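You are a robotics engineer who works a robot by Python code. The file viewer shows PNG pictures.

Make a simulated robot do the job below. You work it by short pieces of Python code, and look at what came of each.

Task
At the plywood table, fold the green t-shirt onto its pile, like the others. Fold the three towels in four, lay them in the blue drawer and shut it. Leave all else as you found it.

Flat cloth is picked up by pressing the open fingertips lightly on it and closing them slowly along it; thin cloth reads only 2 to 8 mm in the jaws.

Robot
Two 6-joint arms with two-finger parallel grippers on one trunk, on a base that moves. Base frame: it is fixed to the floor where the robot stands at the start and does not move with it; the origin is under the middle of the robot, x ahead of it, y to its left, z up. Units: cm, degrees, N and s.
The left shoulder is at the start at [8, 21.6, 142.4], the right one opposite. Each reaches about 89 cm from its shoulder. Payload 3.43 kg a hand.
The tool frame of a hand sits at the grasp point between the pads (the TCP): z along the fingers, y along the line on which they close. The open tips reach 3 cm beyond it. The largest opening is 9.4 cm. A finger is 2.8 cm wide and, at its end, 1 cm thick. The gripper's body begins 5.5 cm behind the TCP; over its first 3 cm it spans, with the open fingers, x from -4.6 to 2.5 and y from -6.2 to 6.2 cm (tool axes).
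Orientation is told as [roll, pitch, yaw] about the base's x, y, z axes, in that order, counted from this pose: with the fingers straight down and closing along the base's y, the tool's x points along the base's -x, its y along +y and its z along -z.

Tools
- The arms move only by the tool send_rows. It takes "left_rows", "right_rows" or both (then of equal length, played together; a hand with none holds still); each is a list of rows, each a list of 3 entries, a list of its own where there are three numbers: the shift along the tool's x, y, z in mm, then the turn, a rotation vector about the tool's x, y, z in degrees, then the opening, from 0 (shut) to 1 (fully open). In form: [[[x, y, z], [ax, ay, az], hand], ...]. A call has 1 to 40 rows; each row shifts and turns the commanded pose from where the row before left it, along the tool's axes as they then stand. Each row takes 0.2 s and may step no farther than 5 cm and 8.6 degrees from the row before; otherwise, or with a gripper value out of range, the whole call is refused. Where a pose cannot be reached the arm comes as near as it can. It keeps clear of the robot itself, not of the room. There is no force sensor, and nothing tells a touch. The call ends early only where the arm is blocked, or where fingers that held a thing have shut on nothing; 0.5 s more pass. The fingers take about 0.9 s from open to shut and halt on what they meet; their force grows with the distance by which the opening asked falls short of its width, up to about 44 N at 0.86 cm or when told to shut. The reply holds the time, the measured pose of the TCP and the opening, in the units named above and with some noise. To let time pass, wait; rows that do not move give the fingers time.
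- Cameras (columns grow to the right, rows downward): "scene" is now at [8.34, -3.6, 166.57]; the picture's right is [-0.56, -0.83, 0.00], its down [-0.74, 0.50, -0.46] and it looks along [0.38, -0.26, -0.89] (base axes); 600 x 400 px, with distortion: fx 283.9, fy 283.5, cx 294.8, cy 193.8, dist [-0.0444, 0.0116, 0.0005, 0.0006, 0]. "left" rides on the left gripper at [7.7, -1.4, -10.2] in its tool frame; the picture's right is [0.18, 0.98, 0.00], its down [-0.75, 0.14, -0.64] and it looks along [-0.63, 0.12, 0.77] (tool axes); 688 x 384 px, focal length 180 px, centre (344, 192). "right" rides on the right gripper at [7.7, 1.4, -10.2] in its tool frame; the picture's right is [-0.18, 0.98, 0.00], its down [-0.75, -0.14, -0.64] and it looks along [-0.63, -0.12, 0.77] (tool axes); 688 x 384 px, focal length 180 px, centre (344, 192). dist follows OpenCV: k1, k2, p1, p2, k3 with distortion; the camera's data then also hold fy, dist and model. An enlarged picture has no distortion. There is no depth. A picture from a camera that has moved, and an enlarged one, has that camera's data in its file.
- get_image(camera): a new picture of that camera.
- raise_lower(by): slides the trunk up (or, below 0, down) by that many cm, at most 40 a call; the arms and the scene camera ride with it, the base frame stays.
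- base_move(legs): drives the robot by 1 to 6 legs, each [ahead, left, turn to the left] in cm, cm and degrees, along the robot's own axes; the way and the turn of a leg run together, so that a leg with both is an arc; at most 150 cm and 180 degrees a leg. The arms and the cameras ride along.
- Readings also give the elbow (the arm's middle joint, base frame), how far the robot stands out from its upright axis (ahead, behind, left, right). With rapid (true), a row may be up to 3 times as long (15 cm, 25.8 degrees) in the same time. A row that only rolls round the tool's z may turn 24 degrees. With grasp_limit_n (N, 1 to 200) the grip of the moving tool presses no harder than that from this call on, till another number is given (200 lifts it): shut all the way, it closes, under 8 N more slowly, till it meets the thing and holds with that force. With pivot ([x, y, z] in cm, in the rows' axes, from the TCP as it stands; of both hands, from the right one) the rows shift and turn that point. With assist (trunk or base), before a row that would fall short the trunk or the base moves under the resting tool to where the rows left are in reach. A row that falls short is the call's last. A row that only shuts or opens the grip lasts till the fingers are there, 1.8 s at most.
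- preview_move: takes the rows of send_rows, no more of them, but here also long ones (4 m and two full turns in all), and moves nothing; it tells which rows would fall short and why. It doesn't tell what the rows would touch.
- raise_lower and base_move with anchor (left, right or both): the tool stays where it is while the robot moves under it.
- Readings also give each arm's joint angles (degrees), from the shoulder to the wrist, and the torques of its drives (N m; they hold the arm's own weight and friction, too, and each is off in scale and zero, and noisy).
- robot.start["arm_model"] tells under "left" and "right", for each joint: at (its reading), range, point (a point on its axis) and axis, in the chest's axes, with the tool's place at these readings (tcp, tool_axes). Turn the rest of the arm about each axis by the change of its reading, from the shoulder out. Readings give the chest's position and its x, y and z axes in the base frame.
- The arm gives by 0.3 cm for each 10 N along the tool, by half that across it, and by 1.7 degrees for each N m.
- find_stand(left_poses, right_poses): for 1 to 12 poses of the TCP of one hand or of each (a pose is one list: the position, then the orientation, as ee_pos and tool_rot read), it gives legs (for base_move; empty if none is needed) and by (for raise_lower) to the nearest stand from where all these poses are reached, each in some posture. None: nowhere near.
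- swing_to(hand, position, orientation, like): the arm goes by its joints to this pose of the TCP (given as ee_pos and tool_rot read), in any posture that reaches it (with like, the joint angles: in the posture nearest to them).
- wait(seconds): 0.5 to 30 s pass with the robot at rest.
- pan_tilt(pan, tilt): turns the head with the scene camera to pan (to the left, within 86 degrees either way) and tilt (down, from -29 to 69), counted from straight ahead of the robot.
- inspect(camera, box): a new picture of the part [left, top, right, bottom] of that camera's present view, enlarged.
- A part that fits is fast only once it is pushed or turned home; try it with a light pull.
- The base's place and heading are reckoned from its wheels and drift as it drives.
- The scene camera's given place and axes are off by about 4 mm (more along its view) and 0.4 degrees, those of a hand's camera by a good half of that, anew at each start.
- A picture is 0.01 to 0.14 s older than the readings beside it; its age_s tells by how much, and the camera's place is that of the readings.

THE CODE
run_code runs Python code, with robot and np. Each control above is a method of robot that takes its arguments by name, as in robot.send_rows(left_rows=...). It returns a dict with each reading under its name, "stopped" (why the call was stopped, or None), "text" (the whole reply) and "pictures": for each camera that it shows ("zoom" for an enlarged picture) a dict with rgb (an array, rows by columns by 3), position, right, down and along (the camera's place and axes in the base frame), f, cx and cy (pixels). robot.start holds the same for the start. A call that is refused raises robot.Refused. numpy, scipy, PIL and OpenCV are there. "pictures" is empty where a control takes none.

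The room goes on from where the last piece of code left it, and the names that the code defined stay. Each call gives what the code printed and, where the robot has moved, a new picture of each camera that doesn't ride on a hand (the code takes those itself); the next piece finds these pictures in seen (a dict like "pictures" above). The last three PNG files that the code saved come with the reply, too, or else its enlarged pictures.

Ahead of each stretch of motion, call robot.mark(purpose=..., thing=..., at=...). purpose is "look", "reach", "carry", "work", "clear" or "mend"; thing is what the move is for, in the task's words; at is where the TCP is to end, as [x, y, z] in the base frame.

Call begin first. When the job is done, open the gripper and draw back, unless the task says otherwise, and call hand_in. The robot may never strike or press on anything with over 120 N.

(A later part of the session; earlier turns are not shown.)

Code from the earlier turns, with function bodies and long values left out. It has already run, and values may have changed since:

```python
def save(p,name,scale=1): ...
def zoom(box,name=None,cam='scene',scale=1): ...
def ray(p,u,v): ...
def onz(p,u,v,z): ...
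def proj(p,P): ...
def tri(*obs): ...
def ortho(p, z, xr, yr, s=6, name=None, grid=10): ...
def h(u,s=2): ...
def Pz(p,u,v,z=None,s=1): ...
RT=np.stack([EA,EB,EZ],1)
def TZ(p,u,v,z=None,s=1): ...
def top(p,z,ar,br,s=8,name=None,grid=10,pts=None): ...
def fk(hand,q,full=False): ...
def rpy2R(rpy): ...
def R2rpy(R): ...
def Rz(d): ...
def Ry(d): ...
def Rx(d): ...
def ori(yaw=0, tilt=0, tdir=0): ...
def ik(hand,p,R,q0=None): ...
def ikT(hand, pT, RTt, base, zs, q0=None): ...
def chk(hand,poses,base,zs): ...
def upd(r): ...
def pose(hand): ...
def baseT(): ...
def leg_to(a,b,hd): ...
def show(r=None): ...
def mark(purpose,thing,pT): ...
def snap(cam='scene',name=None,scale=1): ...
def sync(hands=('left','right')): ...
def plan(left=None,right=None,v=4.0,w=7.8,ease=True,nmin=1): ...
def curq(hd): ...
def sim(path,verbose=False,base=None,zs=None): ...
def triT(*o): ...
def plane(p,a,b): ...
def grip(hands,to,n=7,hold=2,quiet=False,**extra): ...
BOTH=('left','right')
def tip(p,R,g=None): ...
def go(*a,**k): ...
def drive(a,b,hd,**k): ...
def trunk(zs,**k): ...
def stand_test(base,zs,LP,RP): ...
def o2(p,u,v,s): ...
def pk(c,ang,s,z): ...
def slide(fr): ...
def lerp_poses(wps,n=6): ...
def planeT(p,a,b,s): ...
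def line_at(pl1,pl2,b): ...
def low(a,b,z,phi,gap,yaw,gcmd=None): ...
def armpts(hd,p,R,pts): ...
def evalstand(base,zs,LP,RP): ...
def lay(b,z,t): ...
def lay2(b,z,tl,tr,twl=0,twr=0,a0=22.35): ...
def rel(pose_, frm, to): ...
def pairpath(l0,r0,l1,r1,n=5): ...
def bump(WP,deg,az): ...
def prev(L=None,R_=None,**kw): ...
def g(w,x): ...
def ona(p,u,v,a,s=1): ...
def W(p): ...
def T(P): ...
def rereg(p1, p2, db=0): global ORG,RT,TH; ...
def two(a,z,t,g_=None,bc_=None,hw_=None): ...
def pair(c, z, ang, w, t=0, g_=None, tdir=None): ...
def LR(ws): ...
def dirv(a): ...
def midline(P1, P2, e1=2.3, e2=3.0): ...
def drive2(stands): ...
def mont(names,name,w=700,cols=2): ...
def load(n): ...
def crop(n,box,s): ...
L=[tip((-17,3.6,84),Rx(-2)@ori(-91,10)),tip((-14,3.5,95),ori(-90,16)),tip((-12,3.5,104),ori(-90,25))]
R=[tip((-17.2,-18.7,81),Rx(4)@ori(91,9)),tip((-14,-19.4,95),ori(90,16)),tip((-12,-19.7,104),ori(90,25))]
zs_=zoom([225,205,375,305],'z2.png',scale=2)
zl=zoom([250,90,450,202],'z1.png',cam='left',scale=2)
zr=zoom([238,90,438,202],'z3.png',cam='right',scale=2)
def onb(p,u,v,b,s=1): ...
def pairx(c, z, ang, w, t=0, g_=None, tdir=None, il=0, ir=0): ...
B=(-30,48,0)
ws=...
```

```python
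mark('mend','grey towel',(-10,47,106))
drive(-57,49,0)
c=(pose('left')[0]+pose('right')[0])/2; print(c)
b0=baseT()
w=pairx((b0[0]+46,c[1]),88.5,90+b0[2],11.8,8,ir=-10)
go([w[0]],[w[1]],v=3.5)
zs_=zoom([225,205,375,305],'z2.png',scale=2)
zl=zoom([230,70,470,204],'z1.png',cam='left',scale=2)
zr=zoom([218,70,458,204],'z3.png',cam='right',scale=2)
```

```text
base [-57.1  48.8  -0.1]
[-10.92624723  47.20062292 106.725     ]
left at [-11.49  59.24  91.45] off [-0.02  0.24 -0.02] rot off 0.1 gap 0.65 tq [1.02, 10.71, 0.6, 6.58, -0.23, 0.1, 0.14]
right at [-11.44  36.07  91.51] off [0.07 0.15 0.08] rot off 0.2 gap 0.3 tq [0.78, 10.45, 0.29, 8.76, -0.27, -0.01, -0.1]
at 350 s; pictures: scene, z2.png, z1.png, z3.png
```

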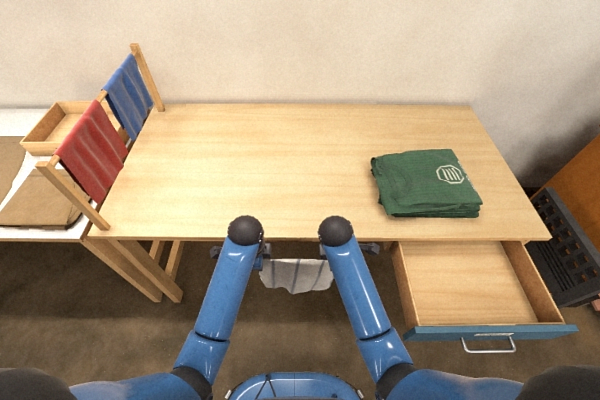

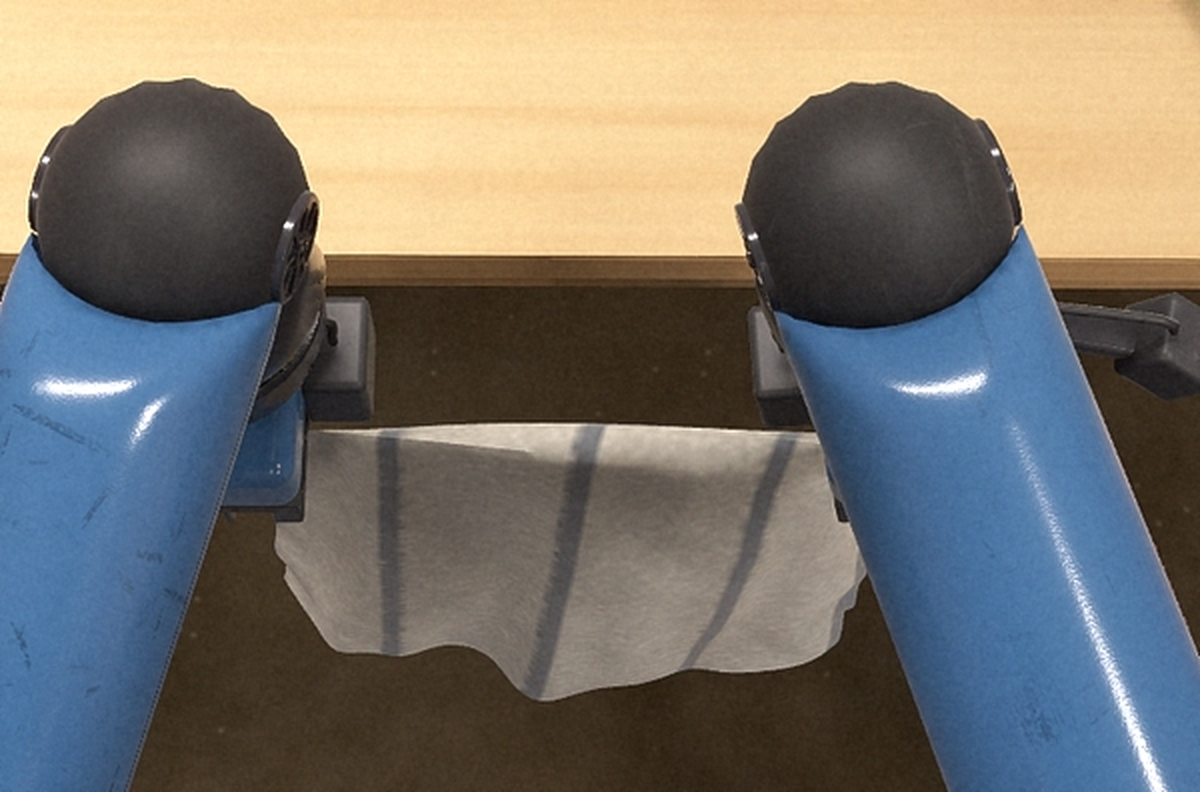

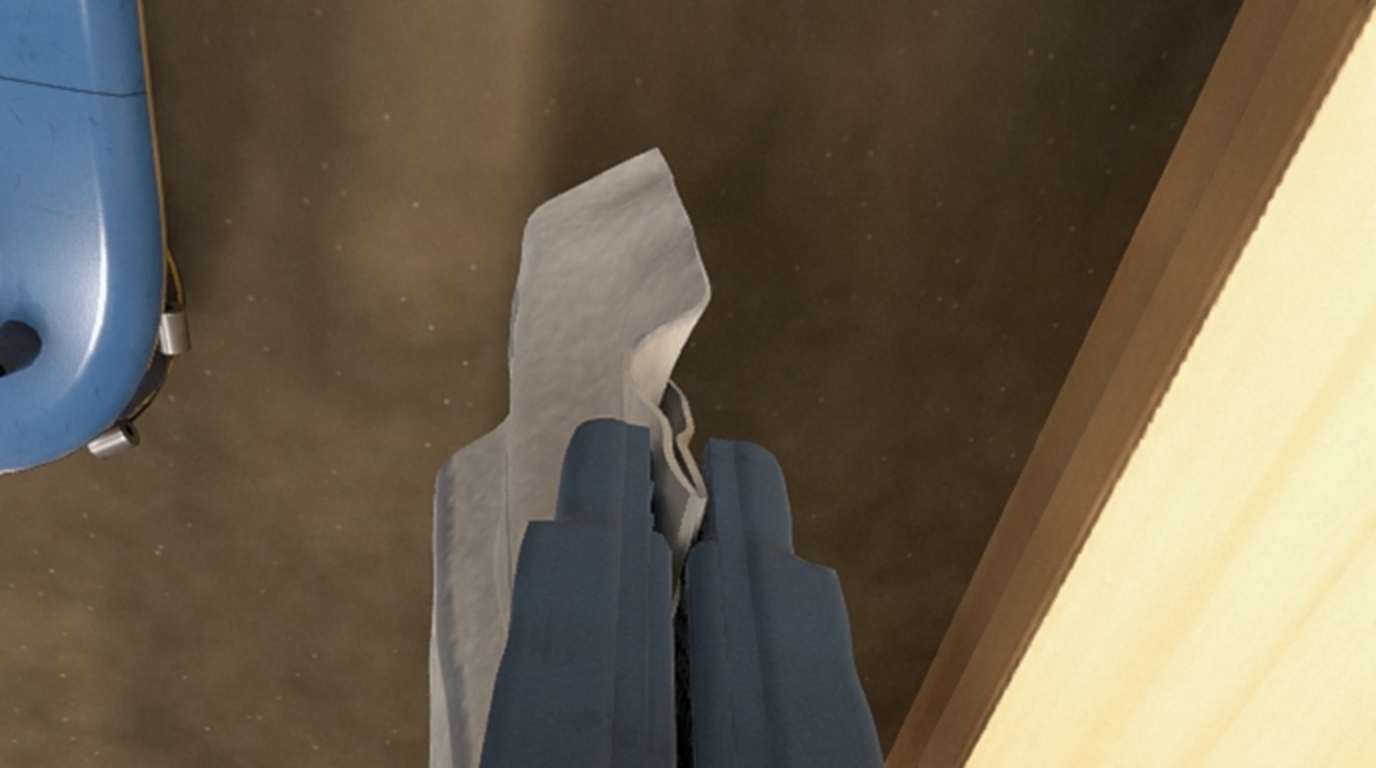

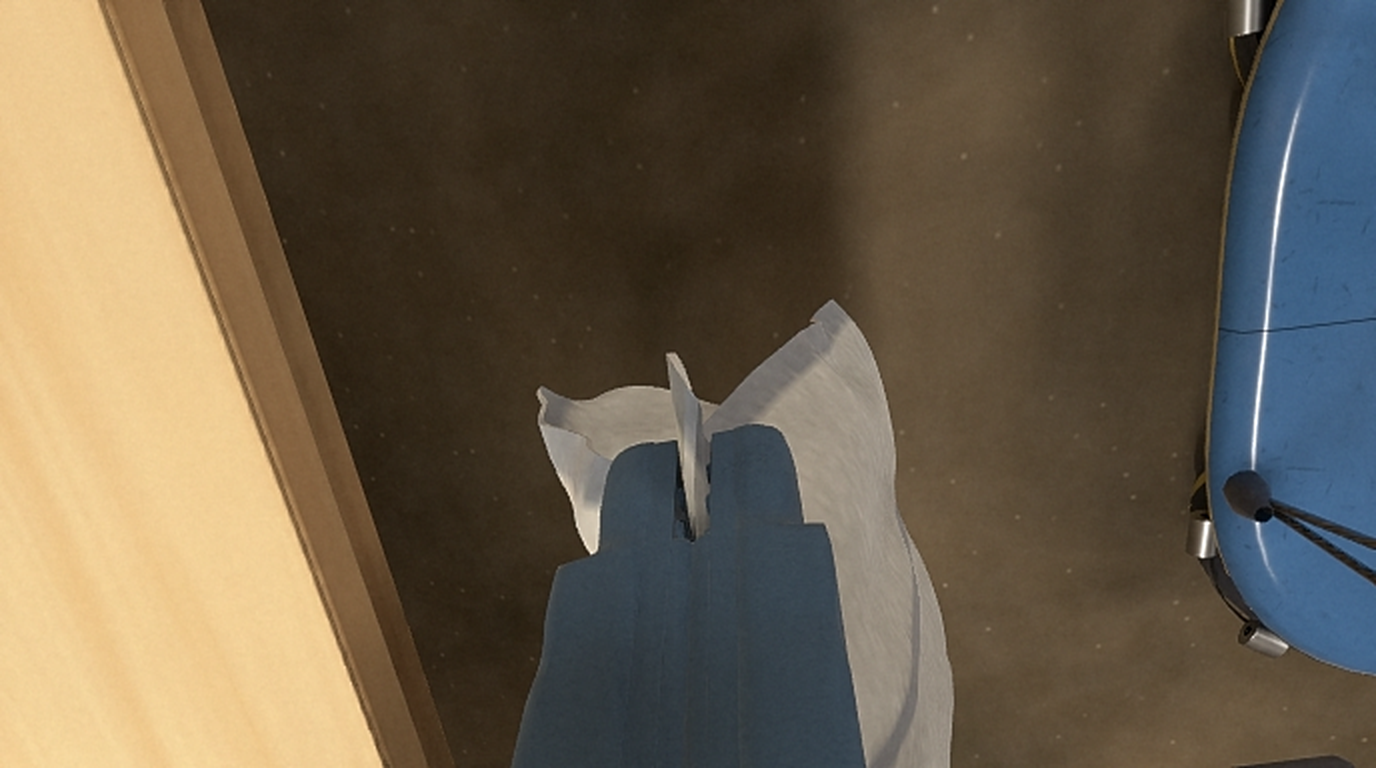

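```python
sc=seen['scene']
print(TZ(zs_,380,256,82,2),TZ(zs_,720,257,82,2),TZ(zs_,1150,258,82,2), TZ(sc,550,238.5,82))
mark('mend','grey towel',(19,47,91))
drive(-27,48.8,0)
zs_=zoom([215,195,385,308],'z2.png',scale=2)
zl=zoom([150,70,470,250],'z1.png',cam='left',scale=2)
zr=zoom([218,70,538,250],'z3.png',cam='right',scale=2)
```

```text
[ 0.3 56.2 82. ] [ 0.1 41.7 82. ] [-0.  23.4 82. ] [ -1.1 -38.7  82. ]
base [-26.7  48.6  -0.9]
at 353 s; pictures: scene, z2.png, z1.png, z3.png
```

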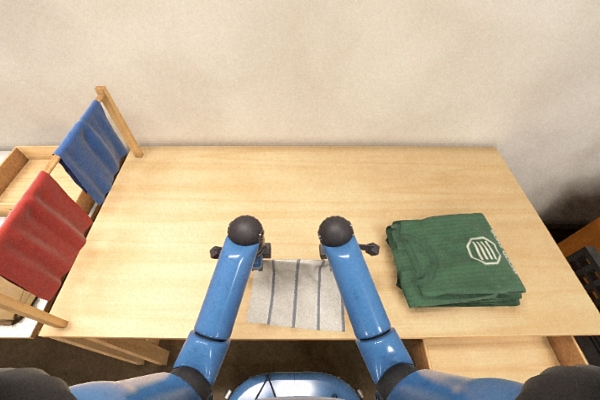

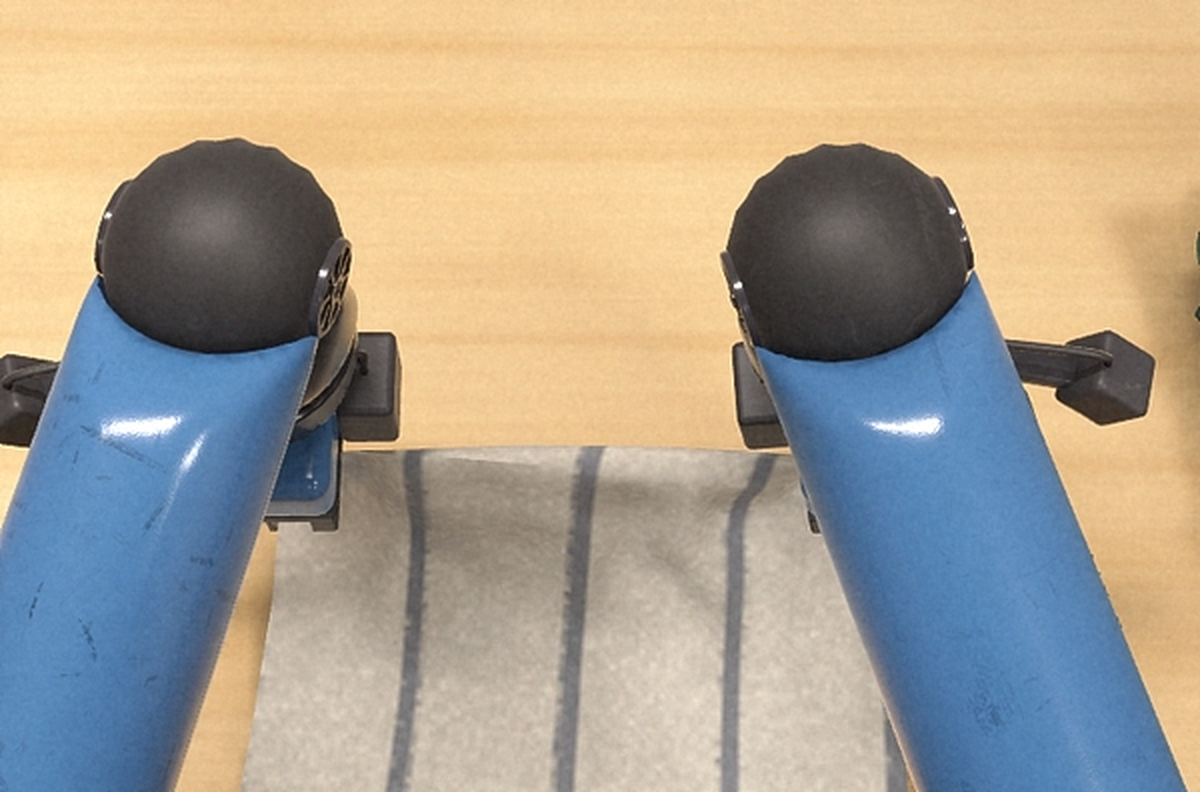

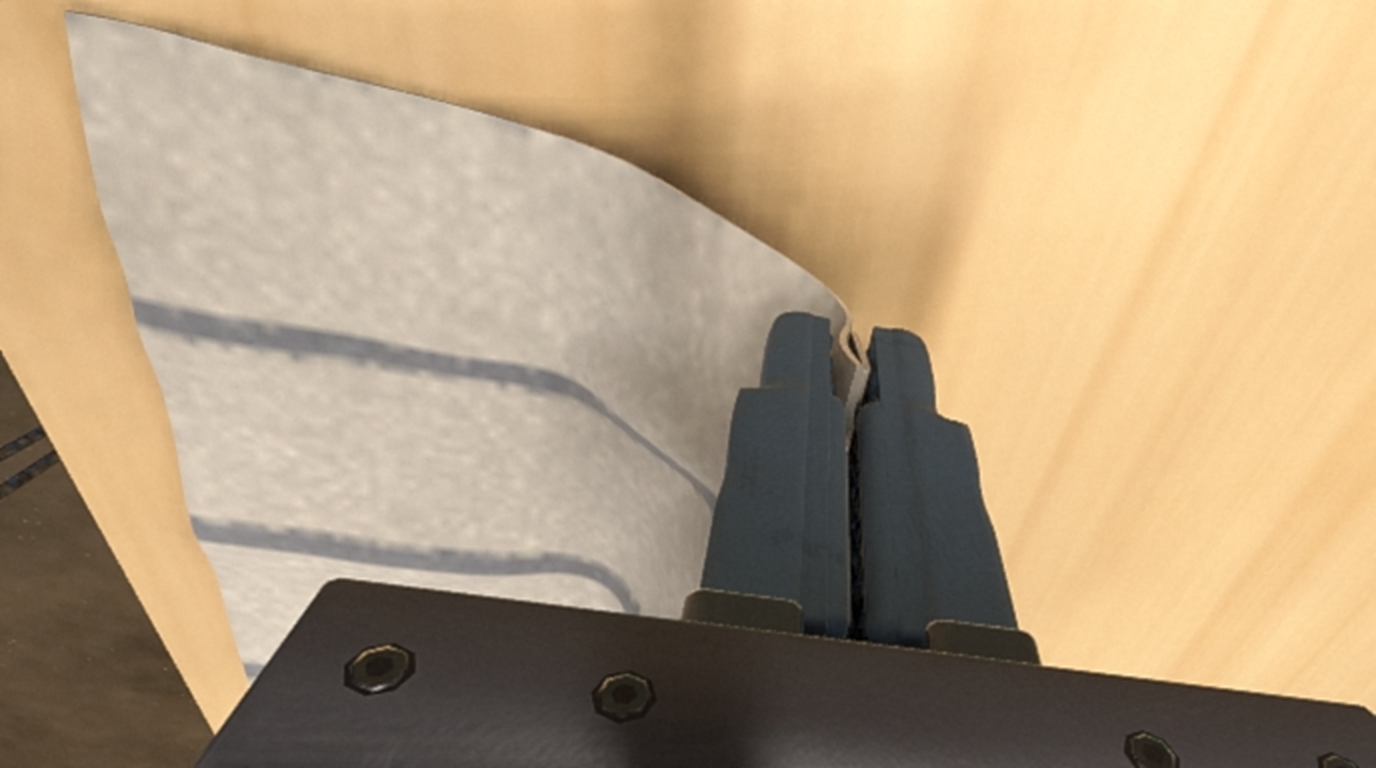

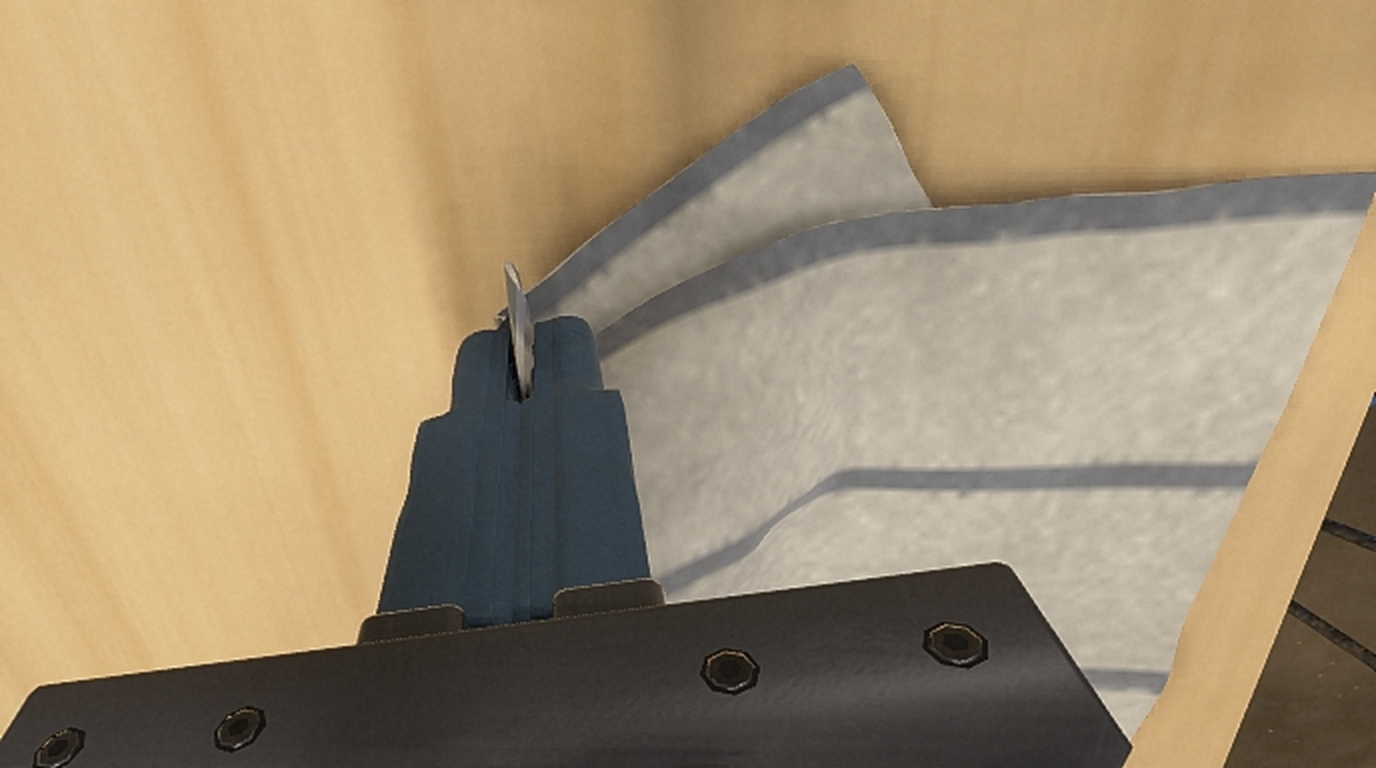

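```python
print('lower corner',TZ(zr,853,66,82.2,2),'lower end meets upper',TZ(zr,930,207,82.2,2),'edge at finger',TZ(zr,530,292,82.2,2),TZ(zr,497,318,82.2,2))
print('upper right corner',TZ(zr,1376,175,82.3,2),'upper left',TZ(zl,67,13,82.3,2))
show()
z1=zoom([225,240,385,345],'z2.png',scale=2)
z2=zoom([300,125,420,192],'z3.png',cam='right',scale=2)
```

```text
lower corner [12.9 30.6 82.2] lower end meets upper [11.1 33.8 82.2] edge at finger [20.9 34.6 82.2] [21.9 35.2 82.2]
upper right corner [ 2.4 34.4 82.3] upper left [ 5.1 61.9 82.3]
left [19.17 58.77 91.51] rpy [  8.    0.  -90.6] gap 0.65 q [-17.4, 2.5, 0.0, 107.7, -2.4, -102.6, -73.1] tq [1.11, 10.32, 0.61, 6.83, -0.24, 0.18, 0.14]
right [18.98 35.58 91.51] rpy [-8.3 10.  89.4] gap 0.3 q [-19.9, 3.3, 0.0, 106.2, -12.5, -104.6, -74.8] tq [0.38, 9.79, 0.28, 9.45, -0.35, 0.21, -0.05]
t 353.2 base [-26.7  48.6  -0.9] zs 140.34 out [50.0, 39.0, 35.0, 32.0] head [0.1, 52.1]
at 353 s; pictures: z2.png, z3.png
```

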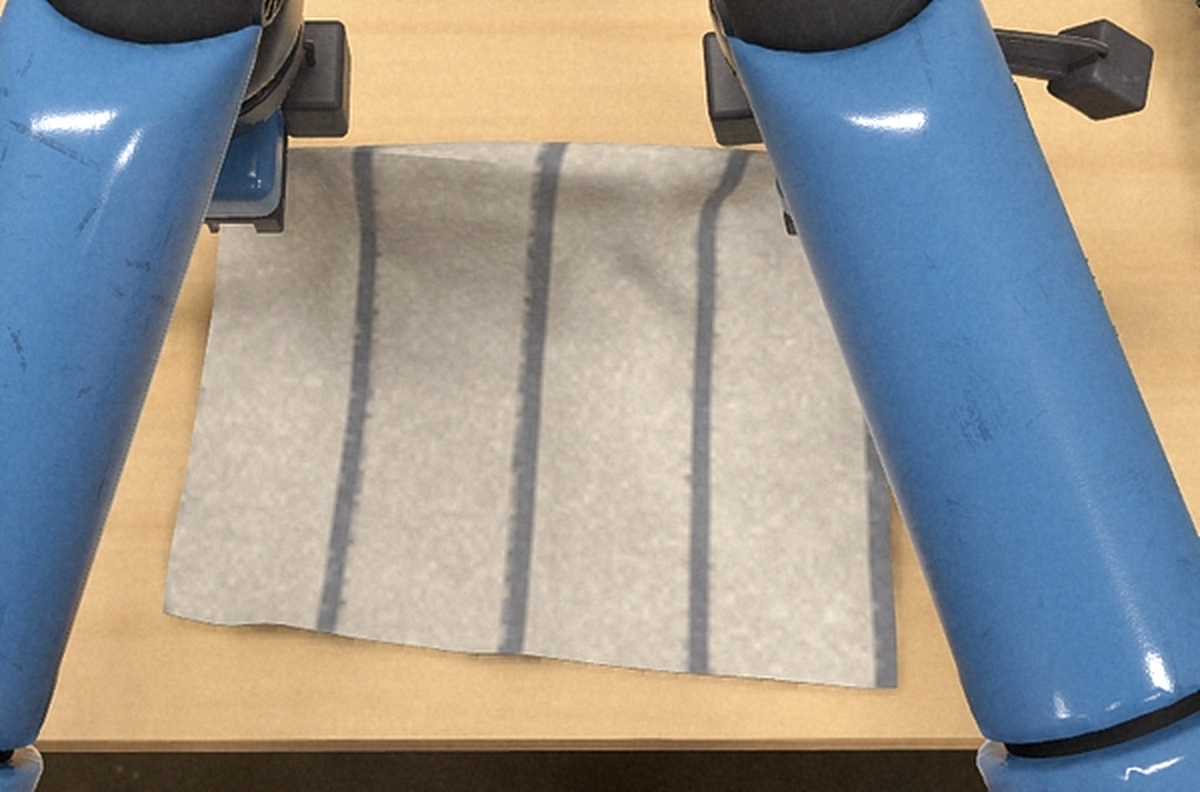

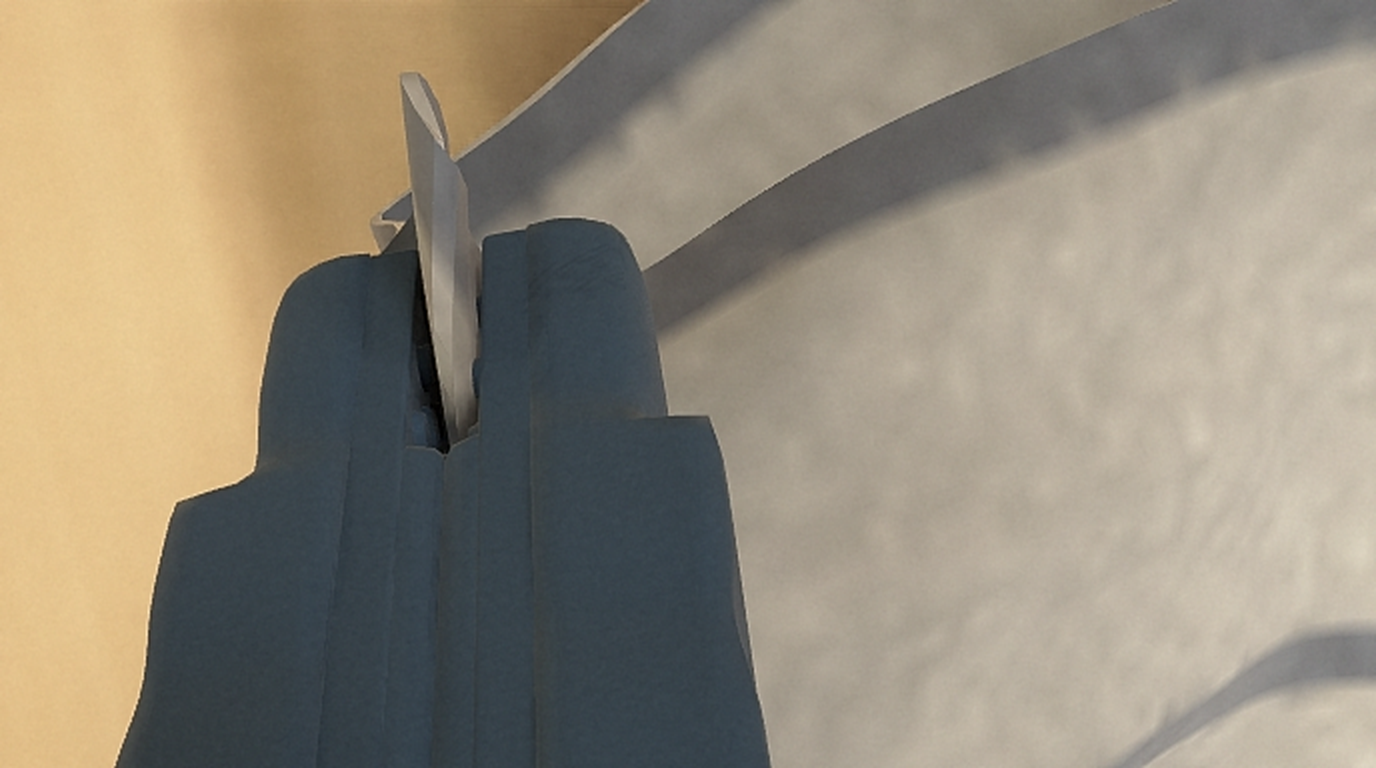

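```python
ws=[pairx((22.5,47),85.2,89.4,11.7,3,ir=-6),pairx((25.5,47),83,89.4,11.6,-3,ir=-3)]
mark('mend','grey towel',(25.5,47,86))
go(*LR(ws),v=2.5)
grip(BOTH,3.5,n=3,hold=0,quiet=True)
ws=[pairx((26,47),86.5,89.4,11.8,0,4.6),pairx((19,47.5),91,87,12,6,4.6),pairx((10.5,48),88,84,12,10,4.6)]
go(*LR(ws),v=3.5)
zs_=zoom([215,215,385,345],'z2.png',scale=2)
zl=zoom([190,40,510,220],'z1.png',cam='left',scale=2)
zr=zoom([178,40,498,220],'z3.png',cam='right',scale=2)
```

```text
left at [25.92 58.53 85.96] off [ 0.14 -0.07 -0.04] rot off 0.2 gap 0.65 tq [1.23, 15.29, 0.58, 6.16, 0.01, -0.21, 0.09]
right at [25.61 35.48 86.01] off [ 0.07 -0.08  0.02] rot off 0.2 gap 0.3 tq [0.21, 13.74, 0.22, 8.84, -0.17, -0.07, -0.01]
left at [11.38 59.91 90.91] off [ 0.15 -0.08 -0.04] rot off 0.3 gap 4.55 tq [1.36, 6.77, 0.62, 6.39, -0.01, 0.06, 0.07]
right at [ 8.75 36.14 90.96] off [0.03 0.02 0.01] rot off 0.2 gap 4.62 tq [0.03, 4.29, 0.25, 9.5, -0.04, 0.17, -0.03]
at 359 s; pictures: scene, z2.png, z1.png, z3.png
```

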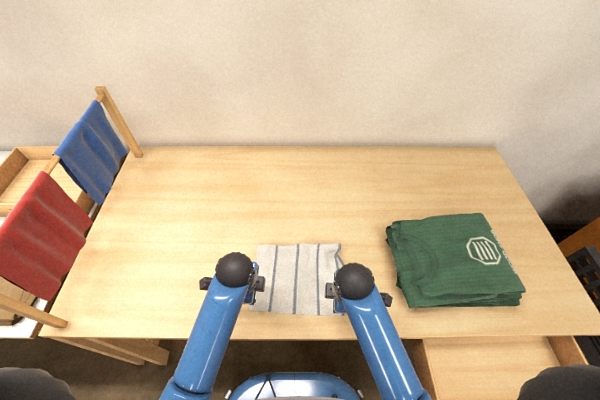

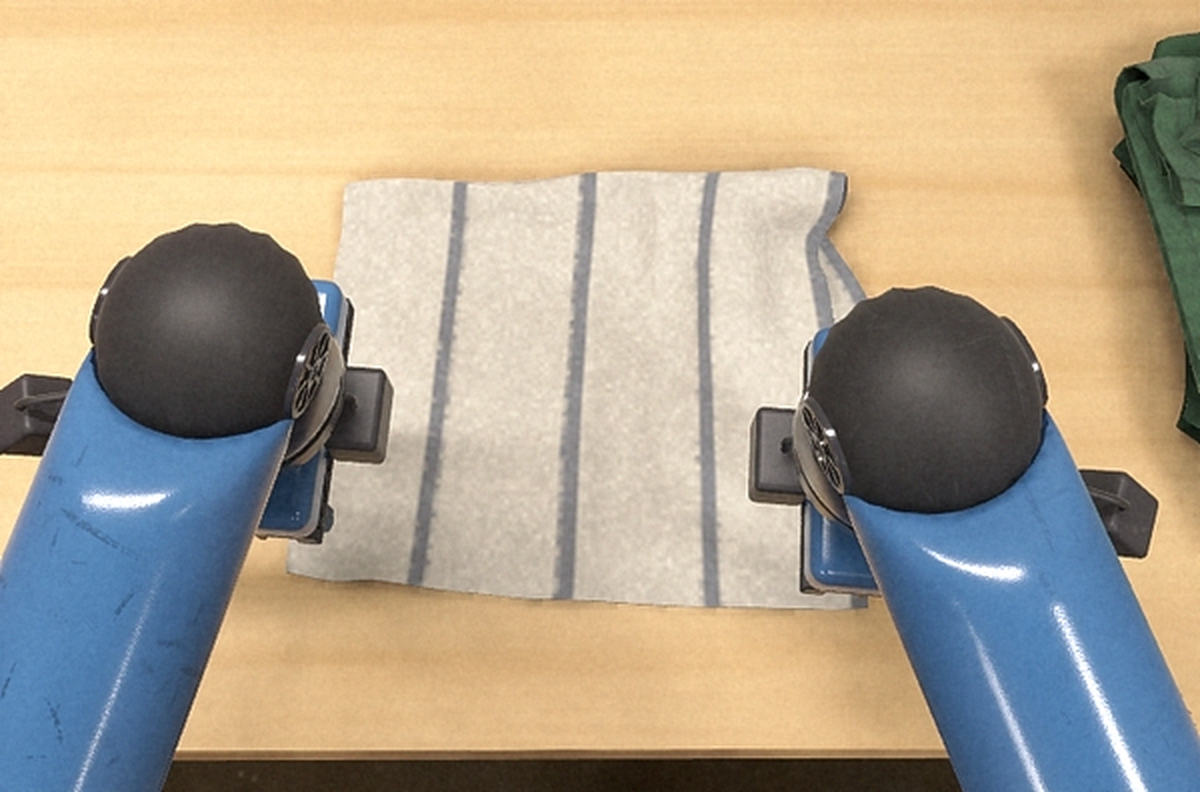

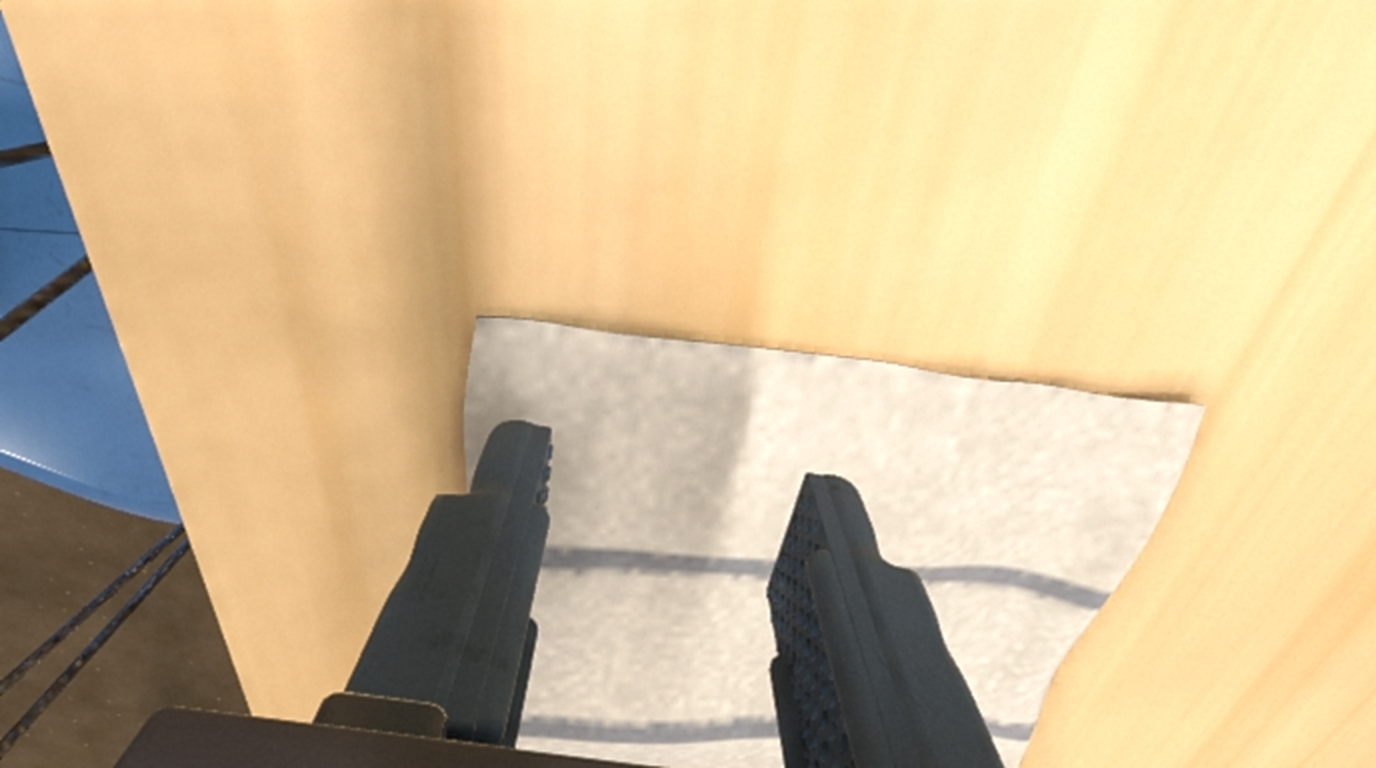

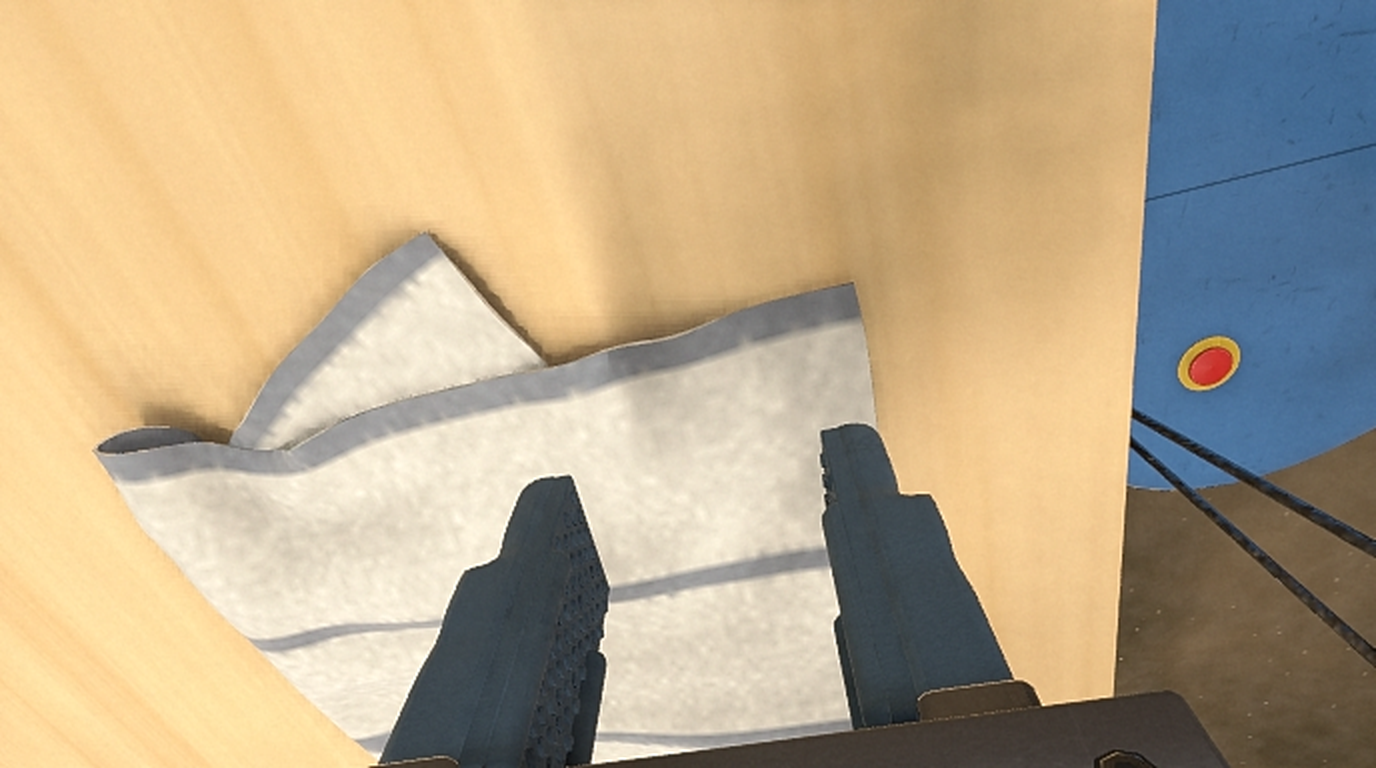

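```python
print('L corner',TZ(zl,477,317,82.2,2),'L end edge',TZ(zl,464,440,82.2,2),'L side',TZ(zl,700,342,82.2,2),'L spine',TZ(zl,1203,405,82.6,2))
print('R corner',TZ(zr,853,283,82.2,2),'R end edge',TZ(zr,875,420,82.2,2),'R side',TZ(zr,680,333,82.2,2),'R spine',TZ(zr,96,450,83.5,2),'lower corner',TZ(zr,428,233,82.2,2))
print('table edge',TZ(zl,100,290,82,2),TZ(zl,240,690,82,2),TZ(zr,1150,100,82,2),TZ(zr,1117,660,82,2))
print('scene',TZ(zs_,288,573,82.2,2),TZ(zs_,866,607,82.2,2),TZ(zs_,346,183,82.4,2),TZ(zs_,846,173,83,2))
```

```text
L corner [ 8.4 61.7 82.2] L end edge [ 7.9 58.7 82.2] L side [13.7 61.3 82.2] L spine [28.4 60.1 82.6]
R corner [ 6.4 34.  82.2] R end edge [ 6.5 37.3 82.2] R side [10.7 34.1 82.2] R spine [28.4 32.9 83.5] lower corner [15.9 30.5 82.2]
table edge [ 0.8 62.  82. ] [ 0.6 50.4 82. ] [ 0.6 32.1 82. ] [ 0.7 46.3 82. ]
scene [ 7.6 61.5 82.2] [ 5.7 34.4 82.2] [27.9 60.1 82.4] [27.9 32.9 83. ]
at 359 s; pictures: none, as the robot has not moved
```

```python
L=[tip((10.0,59.8,84),ori(-94,0),4.2),tip((10.0,59.8,81.85),ori(-94,0),4.2)]
R=[tip((8.3,35.9,84),ori(89,0),4.2),tip((8.3,35.9,81.85),ori(89,0),4.2)]
print(evalstand(baseT(),140.3,L,R))
mark('mend','grey towel',(9,48,85))
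go(L,R,v=[2.5,1.2])
grip(BOTH,0,n=9,hold=1)
zl=zoom([270,110,420,194],'z1.png',cam='left',scale=2)
zr=zoom([268,110,418,194],'z3.png',cam='right',scale=2)
```

```text
(np.float64(0.0), np.float64(14.8), [array([ -19.,   -8.,  111.,    0., -103.,  -74.,  -19.,  -11.,  113.,
          0., -103.,  -71.]), array([-19.,  -9., 108.,   0., -99., -74., -19., -11., 110.,   0., -99.,
       -71.])])
left at [10.12 59.75 85.15] off [ 0.12 -0.05  0.3 ] rot off 0.2 gap 4.15 tq [0.88, 4.75, 0.55, 3.71, 0.14, -0.12, 0.11]
right at [ 8.35 35.95 85.16] off [0.05 0.05 0.31] rot off 0.3 gap 4.2 tq [-0.06, 3.15, 0.23, 5.67, 0.06, 0.24, -0.05]
{'left': (0.23, array([ 0.19, -0.13,  0.39])), 'right': (0.25, array([0.09, 0.08, 0.31]))} t 365.5
at 366 s; pictures: scene, z1.png, z3.png
```

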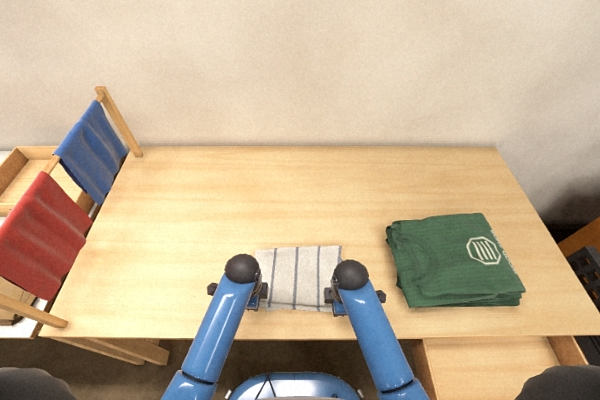

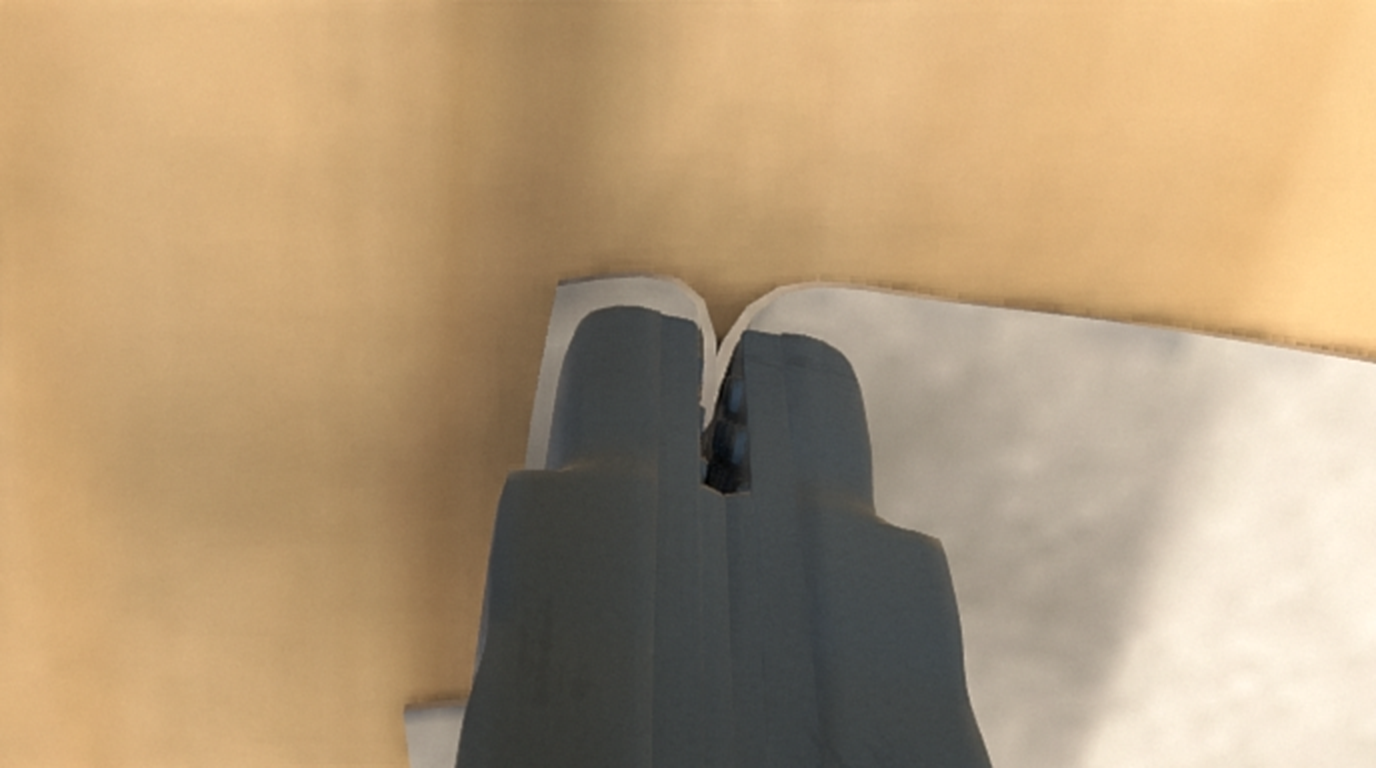

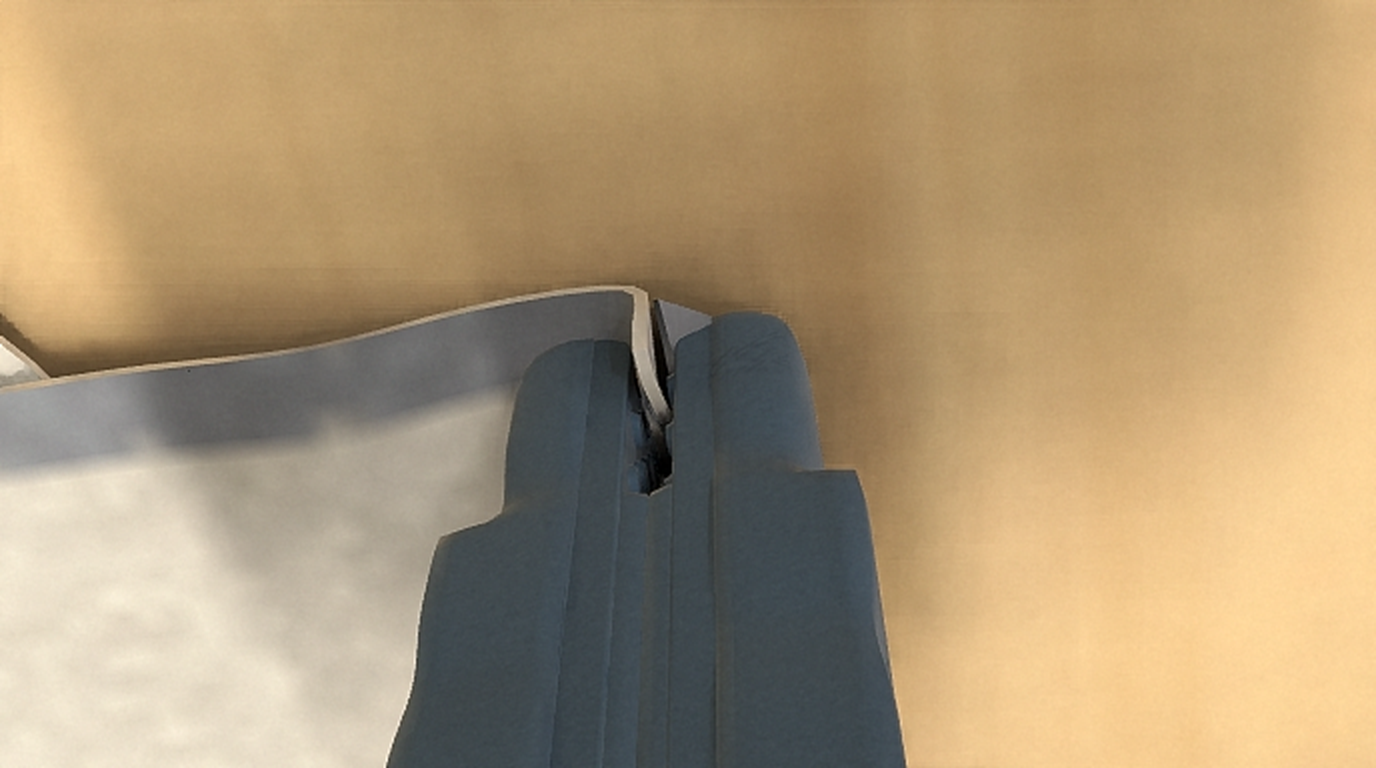

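```python
print(TZ(zl,406,706,82.2,2))
ws=[pairx((12,47.6),89,87,12.0,5),pairx((19,47),97.5,89,12.05,15),pairx((27,46.6),101,90,12.05,22)]
mark('mend','grey towel',(26,47,104))
go(*LR(ws),v=3.2)
zs_=zoom([215,200,385,330],'z2.png',scale=2)
zl=zoom([130,20,450,200],'z1.png',cam='left',scale=2)
zr=zoom([238,20,558,200],'z3.png',cam='right',scale=2)
```

```text
[ 7.8 56.7 82.2]
left at [ 26.06  58.68 103.65] off [ 0.19  0.03 -0.13] rot off 0.3 gap 0.23 tq [1.62, 12.76, 0.7, 6.16, -0.39, 0.46, 0.11]
right at [ 26.01  34.61 103.71] off [ 0.13  0.06 -0.07] rot off 0.4 gap 0.25 tq [0.91, 12.22, 0.24, 8.62, -0.29, 0.63, -0.04]
at 369 s; pictures: scene, z2.png, z1.png, z3.png
```

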